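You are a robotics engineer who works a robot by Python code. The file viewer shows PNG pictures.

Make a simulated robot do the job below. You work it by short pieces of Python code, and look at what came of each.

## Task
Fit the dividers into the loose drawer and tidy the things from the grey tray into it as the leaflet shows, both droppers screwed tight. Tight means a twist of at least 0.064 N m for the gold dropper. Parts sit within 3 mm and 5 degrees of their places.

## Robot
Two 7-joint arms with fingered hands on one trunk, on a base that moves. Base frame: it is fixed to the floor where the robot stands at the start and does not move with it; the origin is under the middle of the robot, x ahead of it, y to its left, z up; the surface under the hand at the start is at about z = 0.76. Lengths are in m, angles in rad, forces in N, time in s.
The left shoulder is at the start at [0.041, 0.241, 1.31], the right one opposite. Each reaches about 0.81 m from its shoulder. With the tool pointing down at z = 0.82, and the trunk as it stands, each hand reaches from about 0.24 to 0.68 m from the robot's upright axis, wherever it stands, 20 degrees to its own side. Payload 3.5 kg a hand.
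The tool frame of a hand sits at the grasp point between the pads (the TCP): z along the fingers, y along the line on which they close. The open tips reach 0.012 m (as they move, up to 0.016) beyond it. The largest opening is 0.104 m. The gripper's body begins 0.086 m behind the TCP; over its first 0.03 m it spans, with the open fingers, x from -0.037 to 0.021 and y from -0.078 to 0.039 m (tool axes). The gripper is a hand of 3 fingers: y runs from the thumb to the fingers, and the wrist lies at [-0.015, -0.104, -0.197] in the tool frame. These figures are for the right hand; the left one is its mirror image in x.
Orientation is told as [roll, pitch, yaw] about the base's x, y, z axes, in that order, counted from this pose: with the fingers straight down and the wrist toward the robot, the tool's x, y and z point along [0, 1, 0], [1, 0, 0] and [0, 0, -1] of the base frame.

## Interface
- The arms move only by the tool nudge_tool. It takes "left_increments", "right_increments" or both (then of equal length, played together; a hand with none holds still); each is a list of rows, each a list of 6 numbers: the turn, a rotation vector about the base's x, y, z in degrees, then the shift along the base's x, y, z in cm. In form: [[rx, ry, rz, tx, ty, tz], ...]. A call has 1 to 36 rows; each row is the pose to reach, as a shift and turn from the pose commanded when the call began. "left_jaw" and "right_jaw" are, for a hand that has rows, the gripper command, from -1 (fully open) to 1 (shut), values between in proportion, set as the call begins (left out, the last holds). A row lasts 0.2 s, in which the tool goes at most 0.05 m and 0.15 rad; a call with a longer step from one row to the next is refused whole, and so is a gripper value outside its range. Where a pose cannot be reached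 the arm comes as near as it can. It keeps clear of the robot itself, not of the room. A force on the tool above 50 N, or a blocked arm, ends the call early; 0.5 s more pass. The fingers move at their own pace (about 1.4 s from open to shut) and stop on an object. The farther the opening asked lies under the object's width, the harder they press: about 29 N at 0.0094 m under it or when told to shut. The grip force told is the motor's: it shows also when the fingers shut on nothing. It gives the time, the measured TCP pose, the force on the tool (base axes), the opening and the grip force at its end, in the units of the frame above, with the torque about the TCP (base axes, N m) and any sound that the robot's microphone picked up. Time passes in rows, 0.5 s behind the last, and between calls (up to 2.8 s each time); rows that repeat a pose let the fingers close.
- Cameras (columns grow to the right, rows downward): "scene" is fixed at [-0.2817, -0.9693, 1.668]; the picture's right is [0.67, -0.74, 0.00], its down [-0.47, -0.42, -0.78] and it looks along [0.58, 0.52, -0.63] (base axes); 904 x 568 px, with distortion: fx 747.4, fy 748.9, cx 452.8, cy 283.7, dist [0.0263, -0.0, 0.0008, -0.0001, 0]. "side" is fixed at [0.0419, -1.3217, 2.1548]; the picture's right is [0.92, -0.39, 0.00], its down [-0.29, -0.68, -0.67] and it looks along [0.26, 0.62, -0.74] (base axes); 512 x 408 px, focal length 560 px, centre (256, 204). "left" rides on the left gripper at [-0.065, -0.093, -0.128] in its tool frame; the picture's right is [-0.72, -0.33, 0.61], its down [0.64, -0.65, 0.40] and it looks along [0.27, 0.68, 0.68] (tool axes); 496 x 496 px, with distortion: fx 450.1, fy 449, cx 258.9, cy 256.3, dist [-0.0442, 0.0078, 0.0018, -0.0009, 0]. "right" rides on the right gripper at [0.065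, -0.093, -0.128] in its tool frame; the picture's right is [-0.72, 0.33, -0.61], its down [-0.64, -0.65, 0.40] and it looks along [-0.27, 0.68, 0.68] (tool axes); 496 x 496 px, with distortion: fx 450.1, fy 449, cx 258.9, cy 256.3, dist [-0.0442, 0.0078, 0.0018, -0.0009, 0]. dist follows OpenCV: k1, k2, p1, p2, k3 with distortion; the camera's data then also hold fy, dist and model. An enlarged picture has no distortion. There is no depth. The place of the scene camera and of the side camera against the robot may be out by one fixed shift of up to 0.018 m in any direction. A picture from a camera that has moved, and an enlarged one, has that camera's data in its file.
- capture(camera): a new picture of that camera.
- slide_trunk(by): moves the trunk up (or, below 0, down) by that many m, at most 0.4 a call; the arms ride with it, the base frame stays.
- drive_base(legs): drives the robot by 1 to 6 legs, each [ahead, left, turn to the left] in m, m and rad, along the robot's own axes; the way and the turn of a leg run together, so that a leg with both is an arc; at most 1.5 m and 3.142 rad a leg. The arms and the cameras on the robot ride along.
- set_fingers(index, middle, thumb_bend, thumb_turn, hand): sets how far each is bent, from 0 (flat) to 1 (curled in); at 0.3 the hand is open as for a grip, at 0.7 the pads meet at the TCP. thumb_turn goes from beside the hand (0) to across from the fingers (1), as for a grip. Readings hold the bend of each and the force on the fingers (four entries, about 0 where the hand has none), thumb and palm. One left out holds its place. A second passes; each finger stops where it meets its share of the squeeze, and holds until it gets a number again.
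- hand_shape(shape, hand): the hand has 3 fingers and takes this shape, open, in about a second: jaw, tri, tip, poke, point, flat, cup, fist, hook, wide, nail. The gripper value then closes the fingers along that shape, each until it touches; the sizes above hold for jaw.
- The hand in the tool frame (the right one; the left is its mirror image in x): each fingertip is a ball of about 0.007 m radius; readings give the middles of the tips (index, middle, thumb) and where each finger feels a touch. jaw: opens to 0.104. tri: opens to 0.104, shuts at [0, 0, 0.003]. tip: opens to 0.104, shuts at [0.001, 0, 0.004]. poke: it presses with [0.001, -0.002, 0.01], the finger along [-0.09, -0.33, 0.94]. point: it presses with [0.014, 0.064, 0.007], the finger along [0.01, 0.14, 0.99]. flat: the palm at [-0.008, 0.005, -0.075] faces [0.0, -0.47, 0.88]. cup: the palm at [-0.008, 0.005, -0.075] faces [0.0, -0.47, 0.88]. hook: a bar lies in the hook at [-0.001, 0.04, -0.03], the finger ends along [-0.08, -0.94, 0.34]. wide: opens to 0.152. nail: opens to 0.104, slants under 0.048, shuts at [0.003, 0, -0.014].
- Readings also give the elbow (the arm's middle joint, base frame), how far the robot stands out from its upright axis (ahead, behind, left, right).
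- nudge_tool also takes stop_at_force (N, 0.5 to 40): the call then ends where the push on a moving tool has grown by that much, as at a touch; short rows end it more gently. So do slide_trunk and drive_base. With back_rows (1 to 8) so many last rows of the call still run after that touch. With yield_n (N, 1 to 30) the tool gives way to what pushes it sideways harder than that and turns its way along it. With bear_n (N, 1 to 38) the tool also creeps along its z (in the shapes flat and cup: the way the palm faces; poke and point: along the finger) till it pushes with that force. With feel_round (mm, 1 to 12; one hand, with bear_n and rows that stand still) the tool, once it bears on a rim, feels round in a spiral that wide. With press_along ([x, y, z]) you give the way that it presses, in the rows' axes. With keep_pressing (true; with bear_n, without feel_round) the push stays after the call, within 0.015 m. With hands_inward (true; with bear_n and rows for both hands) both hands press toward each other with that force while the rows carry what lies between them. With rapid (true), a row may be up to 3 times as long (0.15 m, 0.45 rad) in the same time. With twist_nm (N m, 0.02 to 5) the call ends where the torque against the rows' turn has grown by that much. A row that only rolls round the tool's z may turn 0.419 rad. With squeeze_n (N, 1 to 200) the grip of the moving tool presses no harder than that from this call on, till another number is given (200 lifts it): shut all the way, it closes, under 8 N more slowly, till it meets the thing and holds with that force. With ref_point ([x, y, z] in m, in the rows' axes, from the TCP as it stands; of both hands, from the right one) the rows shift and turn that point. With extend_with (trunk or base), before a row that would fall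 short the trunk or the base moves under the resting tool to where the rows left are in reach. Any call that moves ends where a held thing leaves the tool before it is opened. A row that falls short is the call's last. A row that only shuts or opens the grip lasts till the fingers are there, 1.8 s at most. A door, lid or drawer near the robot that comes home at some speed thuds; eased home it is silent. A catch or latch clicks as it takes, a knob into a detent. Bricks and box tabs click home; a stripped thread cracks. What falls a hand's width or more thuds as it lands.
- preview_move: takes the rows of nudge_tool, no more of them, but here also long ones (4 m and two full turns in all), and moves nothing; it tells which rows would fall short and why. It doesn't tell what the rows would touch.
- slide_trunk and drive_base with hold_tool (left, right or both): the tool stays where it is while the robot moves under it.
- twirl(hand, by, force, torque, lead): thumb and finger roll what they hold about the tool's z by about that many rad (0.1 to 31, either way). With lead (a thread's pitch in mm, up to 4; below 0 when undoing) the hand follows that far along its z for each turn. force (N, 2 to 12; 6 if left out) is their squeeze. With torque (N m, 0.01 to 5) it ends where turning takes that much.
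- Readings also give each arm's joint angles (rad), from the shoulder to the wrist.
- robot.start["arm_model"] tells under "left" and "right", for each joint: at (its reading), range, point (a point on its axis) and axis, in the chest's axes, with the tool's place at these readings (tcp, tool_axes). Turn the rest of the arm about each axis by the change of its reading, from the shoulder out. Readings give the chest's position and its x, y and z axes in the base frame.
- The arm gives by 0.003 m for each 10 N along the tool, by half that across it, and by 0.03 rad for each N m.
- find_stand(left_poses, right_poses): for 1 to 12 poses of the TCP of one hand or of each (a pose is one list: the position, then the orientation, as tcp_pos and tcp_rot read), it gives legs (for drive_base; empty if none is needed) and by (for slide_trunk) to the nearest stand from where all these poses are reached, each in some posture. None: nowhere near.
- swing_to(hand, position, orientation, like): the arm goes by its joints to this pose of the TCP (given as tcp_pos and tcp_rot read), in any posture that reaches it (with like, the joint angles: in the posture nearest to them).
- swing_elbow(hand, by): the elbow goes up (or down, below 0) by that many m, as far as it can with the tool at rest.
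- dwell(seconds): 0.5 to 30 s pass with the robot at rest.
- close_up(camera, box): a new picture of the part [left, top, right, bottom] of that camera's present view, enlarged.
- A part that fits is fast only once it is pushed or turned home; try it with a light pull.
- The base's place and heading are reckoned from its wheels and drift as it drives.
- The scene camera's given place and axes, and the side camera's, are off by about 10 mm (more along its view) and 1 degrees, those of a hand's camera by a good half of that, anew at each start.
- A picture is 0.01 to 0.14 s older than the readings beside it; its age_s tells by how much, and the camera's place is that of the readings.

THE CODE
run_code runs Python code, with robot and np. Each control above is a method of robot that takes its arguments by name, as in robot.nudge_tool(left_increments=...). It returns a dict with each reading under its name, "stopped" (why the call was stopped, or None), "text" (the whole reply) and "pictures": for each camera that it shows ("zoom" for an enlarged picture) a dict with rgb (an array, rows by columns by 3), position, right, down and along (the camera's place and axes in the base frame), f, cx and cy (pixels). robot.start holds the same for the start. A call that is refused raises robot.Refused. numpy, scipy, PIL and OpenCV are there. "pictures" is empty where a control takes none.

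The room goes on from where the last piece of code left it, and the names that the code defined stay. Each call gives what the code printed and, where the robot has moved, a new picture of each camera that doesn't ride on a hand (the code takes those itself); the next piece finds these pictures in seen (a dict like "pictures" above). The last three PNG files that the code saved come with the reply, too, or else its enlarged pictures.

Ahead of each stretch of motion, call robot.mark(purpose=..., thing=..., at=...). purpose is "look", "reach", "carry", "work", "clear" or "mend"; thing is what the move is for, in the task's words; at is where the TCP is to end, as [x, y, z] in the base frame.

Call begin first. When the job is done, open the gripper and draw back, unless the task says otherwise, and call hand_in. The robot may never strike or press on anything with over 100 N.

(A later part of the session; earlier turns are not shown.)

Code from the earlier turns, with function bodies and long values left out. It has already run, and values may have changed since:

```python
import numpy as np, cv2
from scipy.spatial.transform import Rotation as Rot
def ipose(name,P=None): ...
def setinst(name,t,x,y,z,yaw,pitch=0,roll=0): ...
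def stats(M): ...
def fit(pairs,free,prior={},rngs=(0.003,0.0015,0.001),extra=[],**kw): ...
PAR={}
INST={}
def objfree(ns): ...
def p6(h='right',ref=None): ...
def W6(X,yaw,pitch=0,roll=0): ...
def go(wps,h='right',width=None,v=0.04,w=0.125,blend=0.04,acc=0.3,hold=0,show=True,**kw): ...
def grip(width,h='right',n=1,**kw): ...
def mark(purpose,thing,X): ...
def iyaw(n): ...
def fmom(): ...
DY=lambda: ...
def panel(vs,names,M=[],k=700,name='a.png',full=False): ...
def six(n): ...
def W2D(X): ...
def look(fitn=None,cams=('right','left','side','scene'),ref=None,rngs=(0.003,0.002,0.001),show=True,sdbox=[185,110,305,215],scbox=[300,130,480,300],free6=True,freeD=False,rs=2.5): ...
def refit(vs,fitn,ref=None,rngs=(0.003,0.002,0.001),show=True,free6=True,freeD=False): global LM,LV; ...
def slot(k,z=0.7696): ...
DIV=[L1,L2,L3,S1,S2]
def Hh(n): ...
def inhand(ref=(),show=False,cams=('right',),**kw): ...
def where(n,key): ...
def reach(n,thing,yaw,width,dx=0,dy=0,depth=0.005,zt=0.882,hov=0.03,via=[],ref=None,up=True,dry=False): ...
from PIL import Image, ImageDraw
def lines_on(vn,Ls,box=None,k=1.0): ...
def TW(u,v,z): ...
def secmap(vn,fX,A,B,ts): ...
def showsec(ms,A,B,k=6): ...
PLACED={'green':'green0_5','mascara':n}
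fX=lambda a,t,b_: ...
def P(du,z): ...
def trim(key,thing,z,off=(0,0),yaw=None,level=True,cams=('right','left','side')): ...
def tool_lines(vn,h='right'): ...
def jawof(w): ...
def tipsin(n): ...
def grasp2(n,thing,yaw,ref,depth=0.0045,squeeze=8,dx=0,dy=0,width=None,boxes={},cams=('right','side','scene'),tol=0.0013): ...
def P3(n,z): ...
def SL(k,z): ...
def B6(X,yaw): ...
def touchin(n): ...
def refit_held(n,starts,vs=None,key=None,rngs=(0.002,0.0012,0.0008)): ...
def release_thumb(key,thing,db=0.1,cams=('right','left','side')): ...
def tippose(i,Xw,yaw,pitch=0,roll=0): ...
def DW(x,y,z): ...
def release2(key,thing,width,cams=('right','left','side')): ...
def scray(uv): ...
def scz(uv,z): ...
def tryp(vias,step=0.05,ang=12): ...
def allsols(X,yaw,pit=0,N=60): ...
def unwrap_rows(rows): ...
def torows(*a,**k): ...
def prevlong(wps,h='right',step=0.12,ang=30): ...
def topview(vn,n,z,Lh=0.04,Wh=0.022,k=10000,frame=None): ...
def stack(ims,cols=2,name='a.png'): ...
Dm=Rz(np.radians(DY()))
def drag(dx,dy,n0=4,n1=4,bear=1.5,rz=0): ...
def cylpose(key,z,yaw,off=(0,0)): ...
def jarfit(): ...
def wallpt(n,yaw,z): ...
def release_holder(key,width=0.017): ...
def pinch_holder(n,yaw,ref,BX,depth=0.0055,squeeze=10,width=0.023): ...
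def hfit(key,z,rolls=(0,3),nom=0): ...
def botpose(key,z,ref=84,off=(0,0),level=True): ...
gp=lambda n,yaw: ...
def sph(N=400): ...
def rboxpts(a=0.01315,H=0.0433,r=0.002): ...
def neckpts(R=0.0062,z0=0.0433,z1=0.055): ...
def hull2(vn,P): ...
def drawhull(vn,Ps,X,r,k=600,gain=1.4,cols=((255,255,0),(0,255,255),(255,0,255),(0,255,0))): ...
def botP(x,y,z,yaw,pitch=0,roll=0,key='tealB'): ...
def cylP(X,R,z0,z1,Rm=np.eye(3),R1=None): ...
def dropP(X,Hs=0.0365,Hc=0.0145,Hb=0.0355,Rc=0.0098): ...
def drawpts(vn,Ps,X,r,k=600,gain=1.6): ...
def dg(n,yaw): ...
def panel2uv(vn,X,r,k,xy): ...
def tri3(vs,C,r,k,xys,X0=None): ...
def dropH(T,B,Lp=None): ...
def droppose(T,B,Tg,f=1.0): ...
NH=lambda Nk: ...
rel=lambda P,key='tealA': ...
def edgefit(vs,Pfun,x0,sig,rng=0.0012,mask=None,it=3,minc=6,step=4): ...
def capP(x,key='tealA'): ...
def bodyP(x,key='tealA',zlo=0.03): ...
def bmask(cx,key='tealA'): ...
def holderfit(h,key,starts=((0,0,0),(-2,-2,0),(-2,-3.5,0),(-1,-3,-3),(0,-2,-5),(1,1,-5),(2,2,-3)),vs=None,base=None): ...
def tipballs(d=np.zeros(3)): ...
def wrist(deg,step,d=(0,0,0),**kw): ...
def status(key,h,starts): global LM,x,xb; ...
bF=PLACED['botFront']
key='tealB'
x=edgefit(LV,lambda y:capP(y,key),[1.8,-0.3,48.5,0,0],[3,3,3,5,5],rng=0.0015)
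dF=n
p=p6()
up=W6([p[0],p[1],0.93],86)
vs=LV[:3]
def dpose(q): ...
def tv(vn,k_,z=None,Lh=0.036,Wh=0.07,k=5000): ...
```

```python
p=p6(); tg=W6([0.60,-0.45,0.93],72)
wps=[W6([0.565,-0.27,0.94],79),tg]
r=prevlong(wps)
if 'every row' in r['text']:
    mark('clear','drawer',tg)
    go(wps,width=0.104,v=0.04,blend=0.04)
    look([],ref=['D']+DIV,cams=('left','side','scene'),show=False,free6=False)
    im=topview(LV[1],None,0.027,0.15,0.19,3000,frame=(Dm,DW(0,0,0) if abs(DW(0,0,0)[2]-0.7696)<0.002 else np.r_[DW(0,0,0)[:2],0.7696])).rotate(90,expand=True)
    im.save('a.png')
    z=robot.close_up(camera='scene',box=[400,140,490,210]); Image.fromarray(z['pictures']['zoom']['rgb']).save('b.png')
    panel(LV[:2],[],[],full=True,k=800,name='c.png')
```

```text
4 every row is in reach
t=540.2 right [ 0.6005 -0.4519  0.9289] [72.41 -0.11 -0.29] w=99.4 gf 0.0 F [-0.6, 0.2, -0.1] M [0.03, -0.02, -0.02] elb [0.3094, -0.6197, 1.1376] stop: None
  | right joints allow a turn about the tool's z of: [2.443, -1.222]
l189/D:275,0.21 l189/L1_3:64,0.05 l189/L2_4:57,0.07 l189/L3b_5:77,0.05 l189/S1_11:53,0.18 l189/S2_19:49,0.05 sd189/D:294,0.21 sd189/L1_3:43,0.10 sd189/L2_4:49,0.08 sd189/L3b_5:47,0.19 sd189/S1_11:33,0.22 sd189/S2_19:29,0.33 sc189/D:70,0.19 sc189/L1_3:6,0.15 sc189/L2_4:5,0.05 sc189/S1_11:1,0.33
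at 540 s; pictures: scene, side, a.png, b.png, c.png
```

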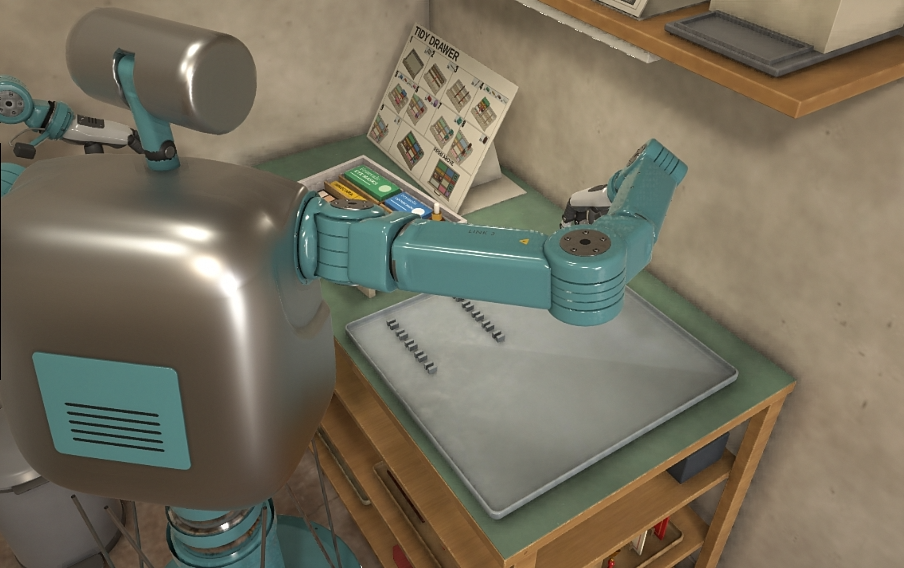

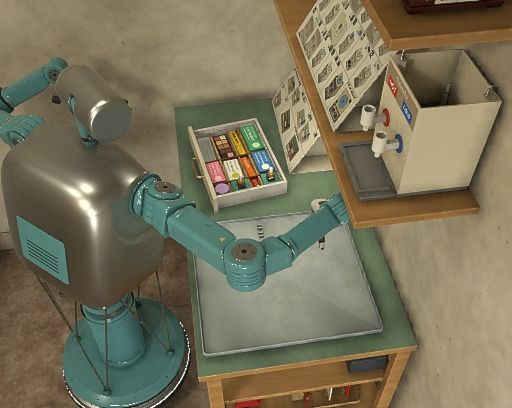

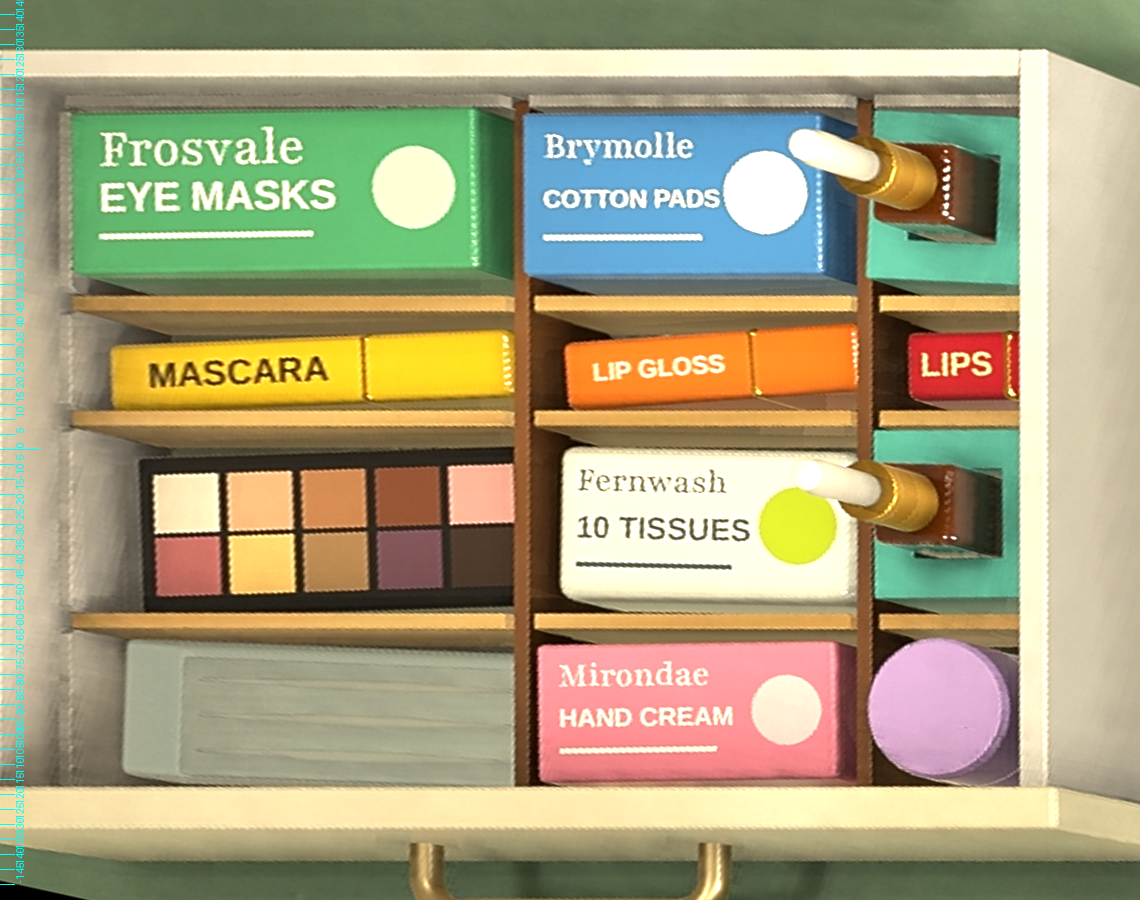

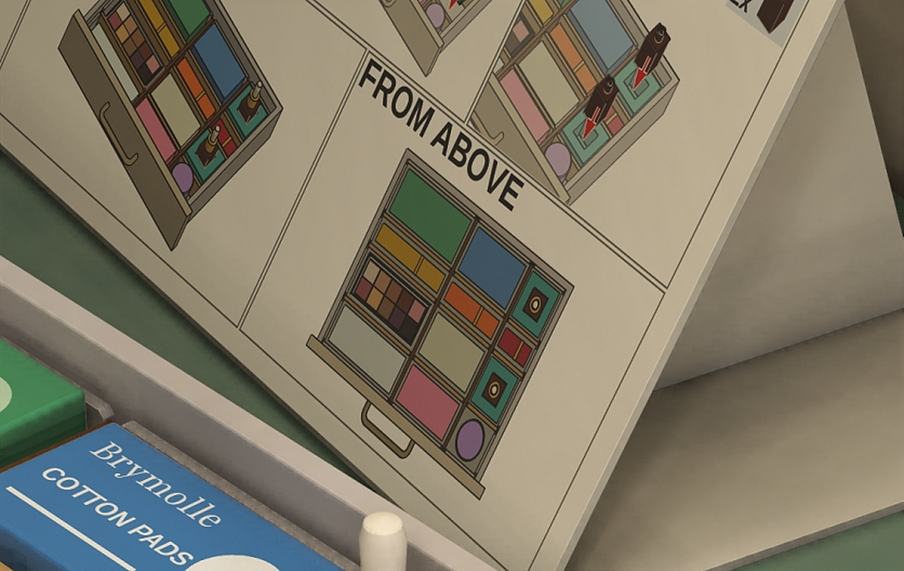

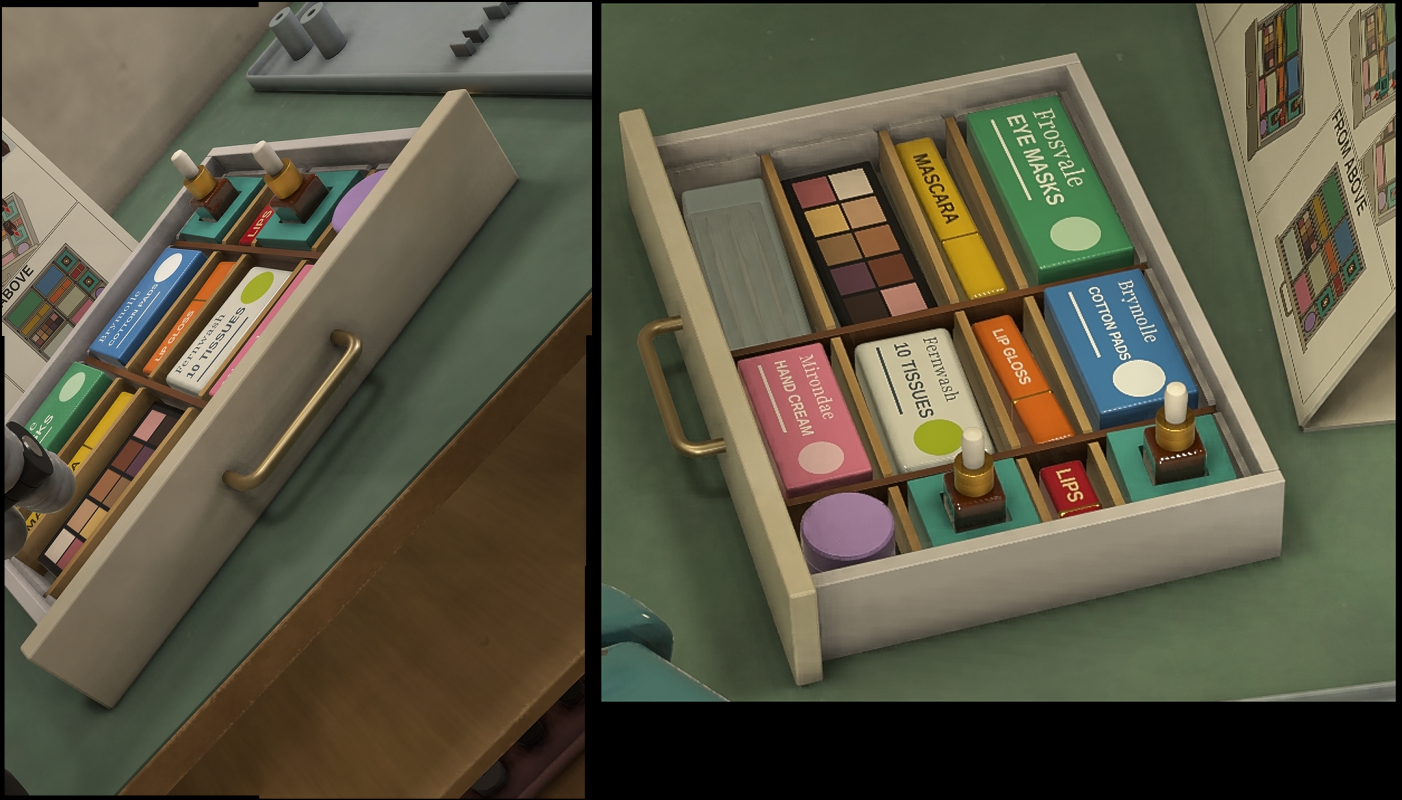

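```python
vs=['r188','r176']+LV[:2]
for k,q in PLACED.items():
    if k.startswith('bot'): continue
    v2=[v for v in vs if not (v=='r176' and k not in('blue','tealA','green'))]
    pr={q+':'+kk:(PAR[q+':'+kk],s) for kk,s in(('x',0.003),('y',0.003),('yaw',0.1))}
    M,sd=fit([(v,q) for v in v2],objfree([q]),pr,rngs=(0.002,0.001,0.0007)); d=(W2D(ipose(q)[1])-W2D(slot(k)))*1000
    print('%-8s'%k,np.round(d[:2],1),'|%.1f|'%np.hypot(*d[:2]),'yaw %.1f'%((iyaw(q)-DY()+45)%90-45),stats(M))
for key in('tealA','tealB'):
    xx=edgefit(LV[:2]+(['r188'] if key=='tealB' else []),lambda y:capP(y,key),[0.3,0,48.4,0,0],[3,3,3,5,5],rng=0.0012)
stack([topview(v,None,0.046,0.04,0.04,8000,frame=(Dm,slot(k))) for v,k in((LV[1],'tealA'),(LV[1],'tealB'),('r188','tealB'))],3)
```

```text
green    [ 1.2 -1.4] |1.8| yaw 0.7 r188/green0_5:1,0.40 r176/green0_5:55,0.29 l189/green0_5:23,0.33 sd189/green0_5:55,0.26
mascara  [-1.3  1.5] |2.0| yaw 2.3 r188/mascara0_2:17,0.23 l189/mascara0_2:9,0.59 sd189/mascara0_2:35,0.11
palette  [-1.3 -0.2] |1.3| yaw 2.0 r188/palette0_3:39,0.14 l189/palette0_3:21,0.45 sd189/palette0_3:28,0.16
clear    [0.2 2.1] |2.1| yaw -2.2 r188/clear0_4:40,0.35 sd189/clear0_4:44,0.28
blue     [0.8 1.5] |1.8| yaw 0.0 r188/blue0_3:17,0.14 r176/blue0_3:41,0.30 l189/blue0_3:41,0.42 sd189/blue0_3:42,0.17
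gloss    [-0.1 -0.6] |0.7| yaw 3.7 r188/gloss0_3:17,0.08 l189/gloss0_3:17,0.14 sd189/gloss0_3:29,0.16
tissue   [-0.4  1.2] |1.3| yaw -1.1 r188/tissue0_2:31,0.08 l189/tissue0_2:17,0.44 sd189/tissue0_2:24,0.27
pink     [-1.1  1.5] |1.9| yaw 0.8 r188/pink0_4:39,0.06 sd189/pink0_4:40,0.47
lips     [ 0.4 -1.4] |1.5| yaw 1.7 r188/lips0_2:15,0.15 l189/lips0_2:8,0.37 sd189/lips0_2:15,0.26
jar      [-1.6  0.6] |1.8| yaw 6.1 r188/jar0_2:21,0.14 l189/jar0_2:7,0.24 sd189/jar0_2:22,0.25
tealA    [-0.   0.6] |0.6| yaw -3.1 r188/tealB0_2:19,0.12 r176/tealB0_2:35,0.15 l189/tealB0_2:35,0.23 sd189/tealB0_2:30,0.14
tealB    [ 1.3 -0.8] |1.5| yaw 0.5 r188/tealA1_2:53,0.07 l189/tealA1_2:37,0.21 sd189/tealA1_2:30,0.25
pts {'l189': 94, 'sd189': 66} of 180 x [ 0.28  0.05 48.44  0.04 -0.19]
pts {'l189': 94, 'sd189': 37, 'r188': 72} of 260 x [ 1.14 -0.31 48.21  0.21 -0.08]
at 540 s; pictures: a.png
```

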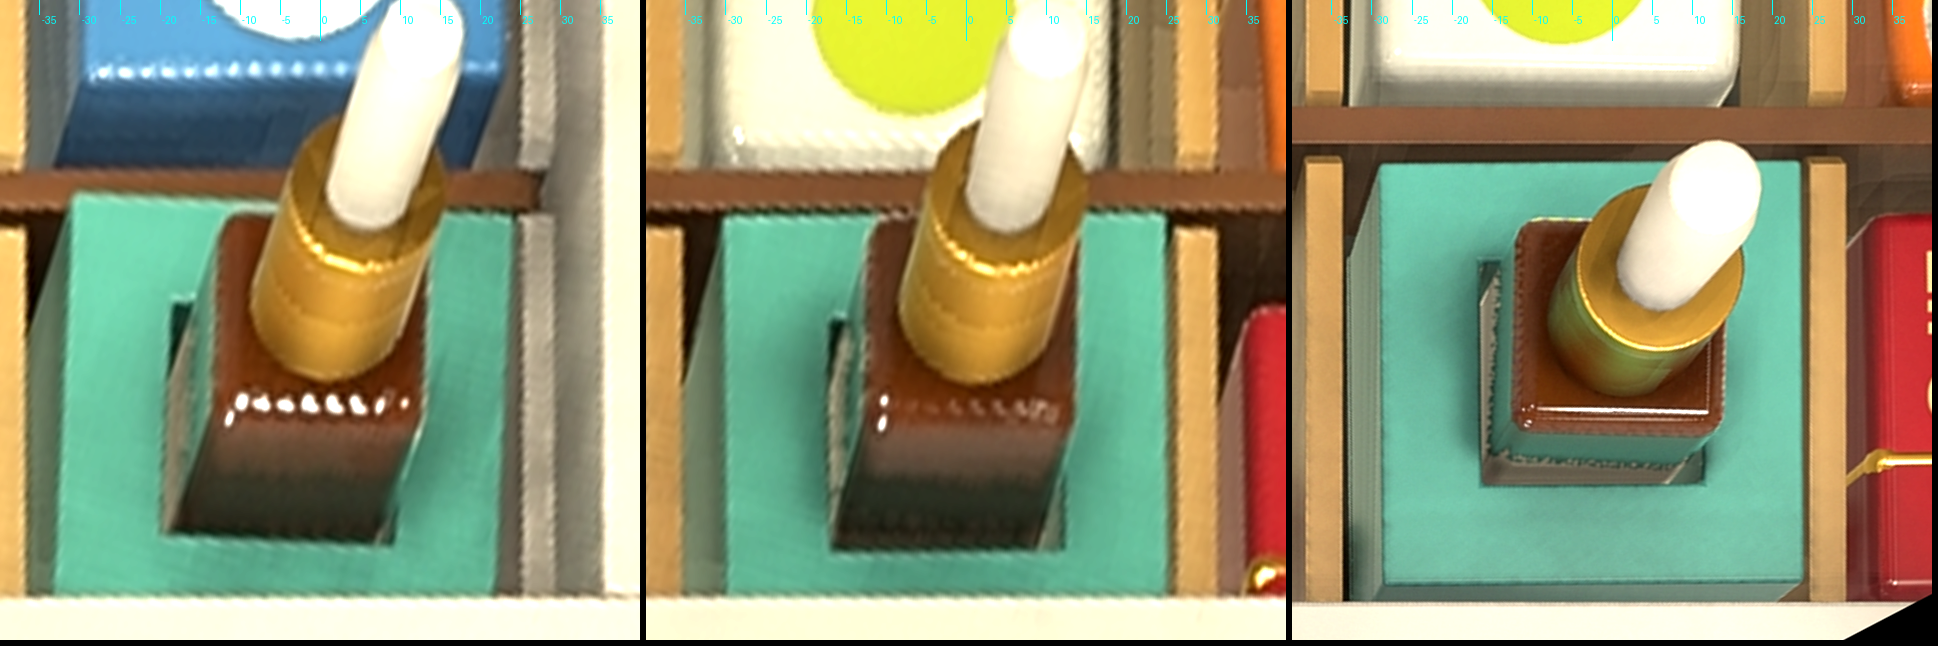

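Request:
hand_in()

```text
Handed in.
```

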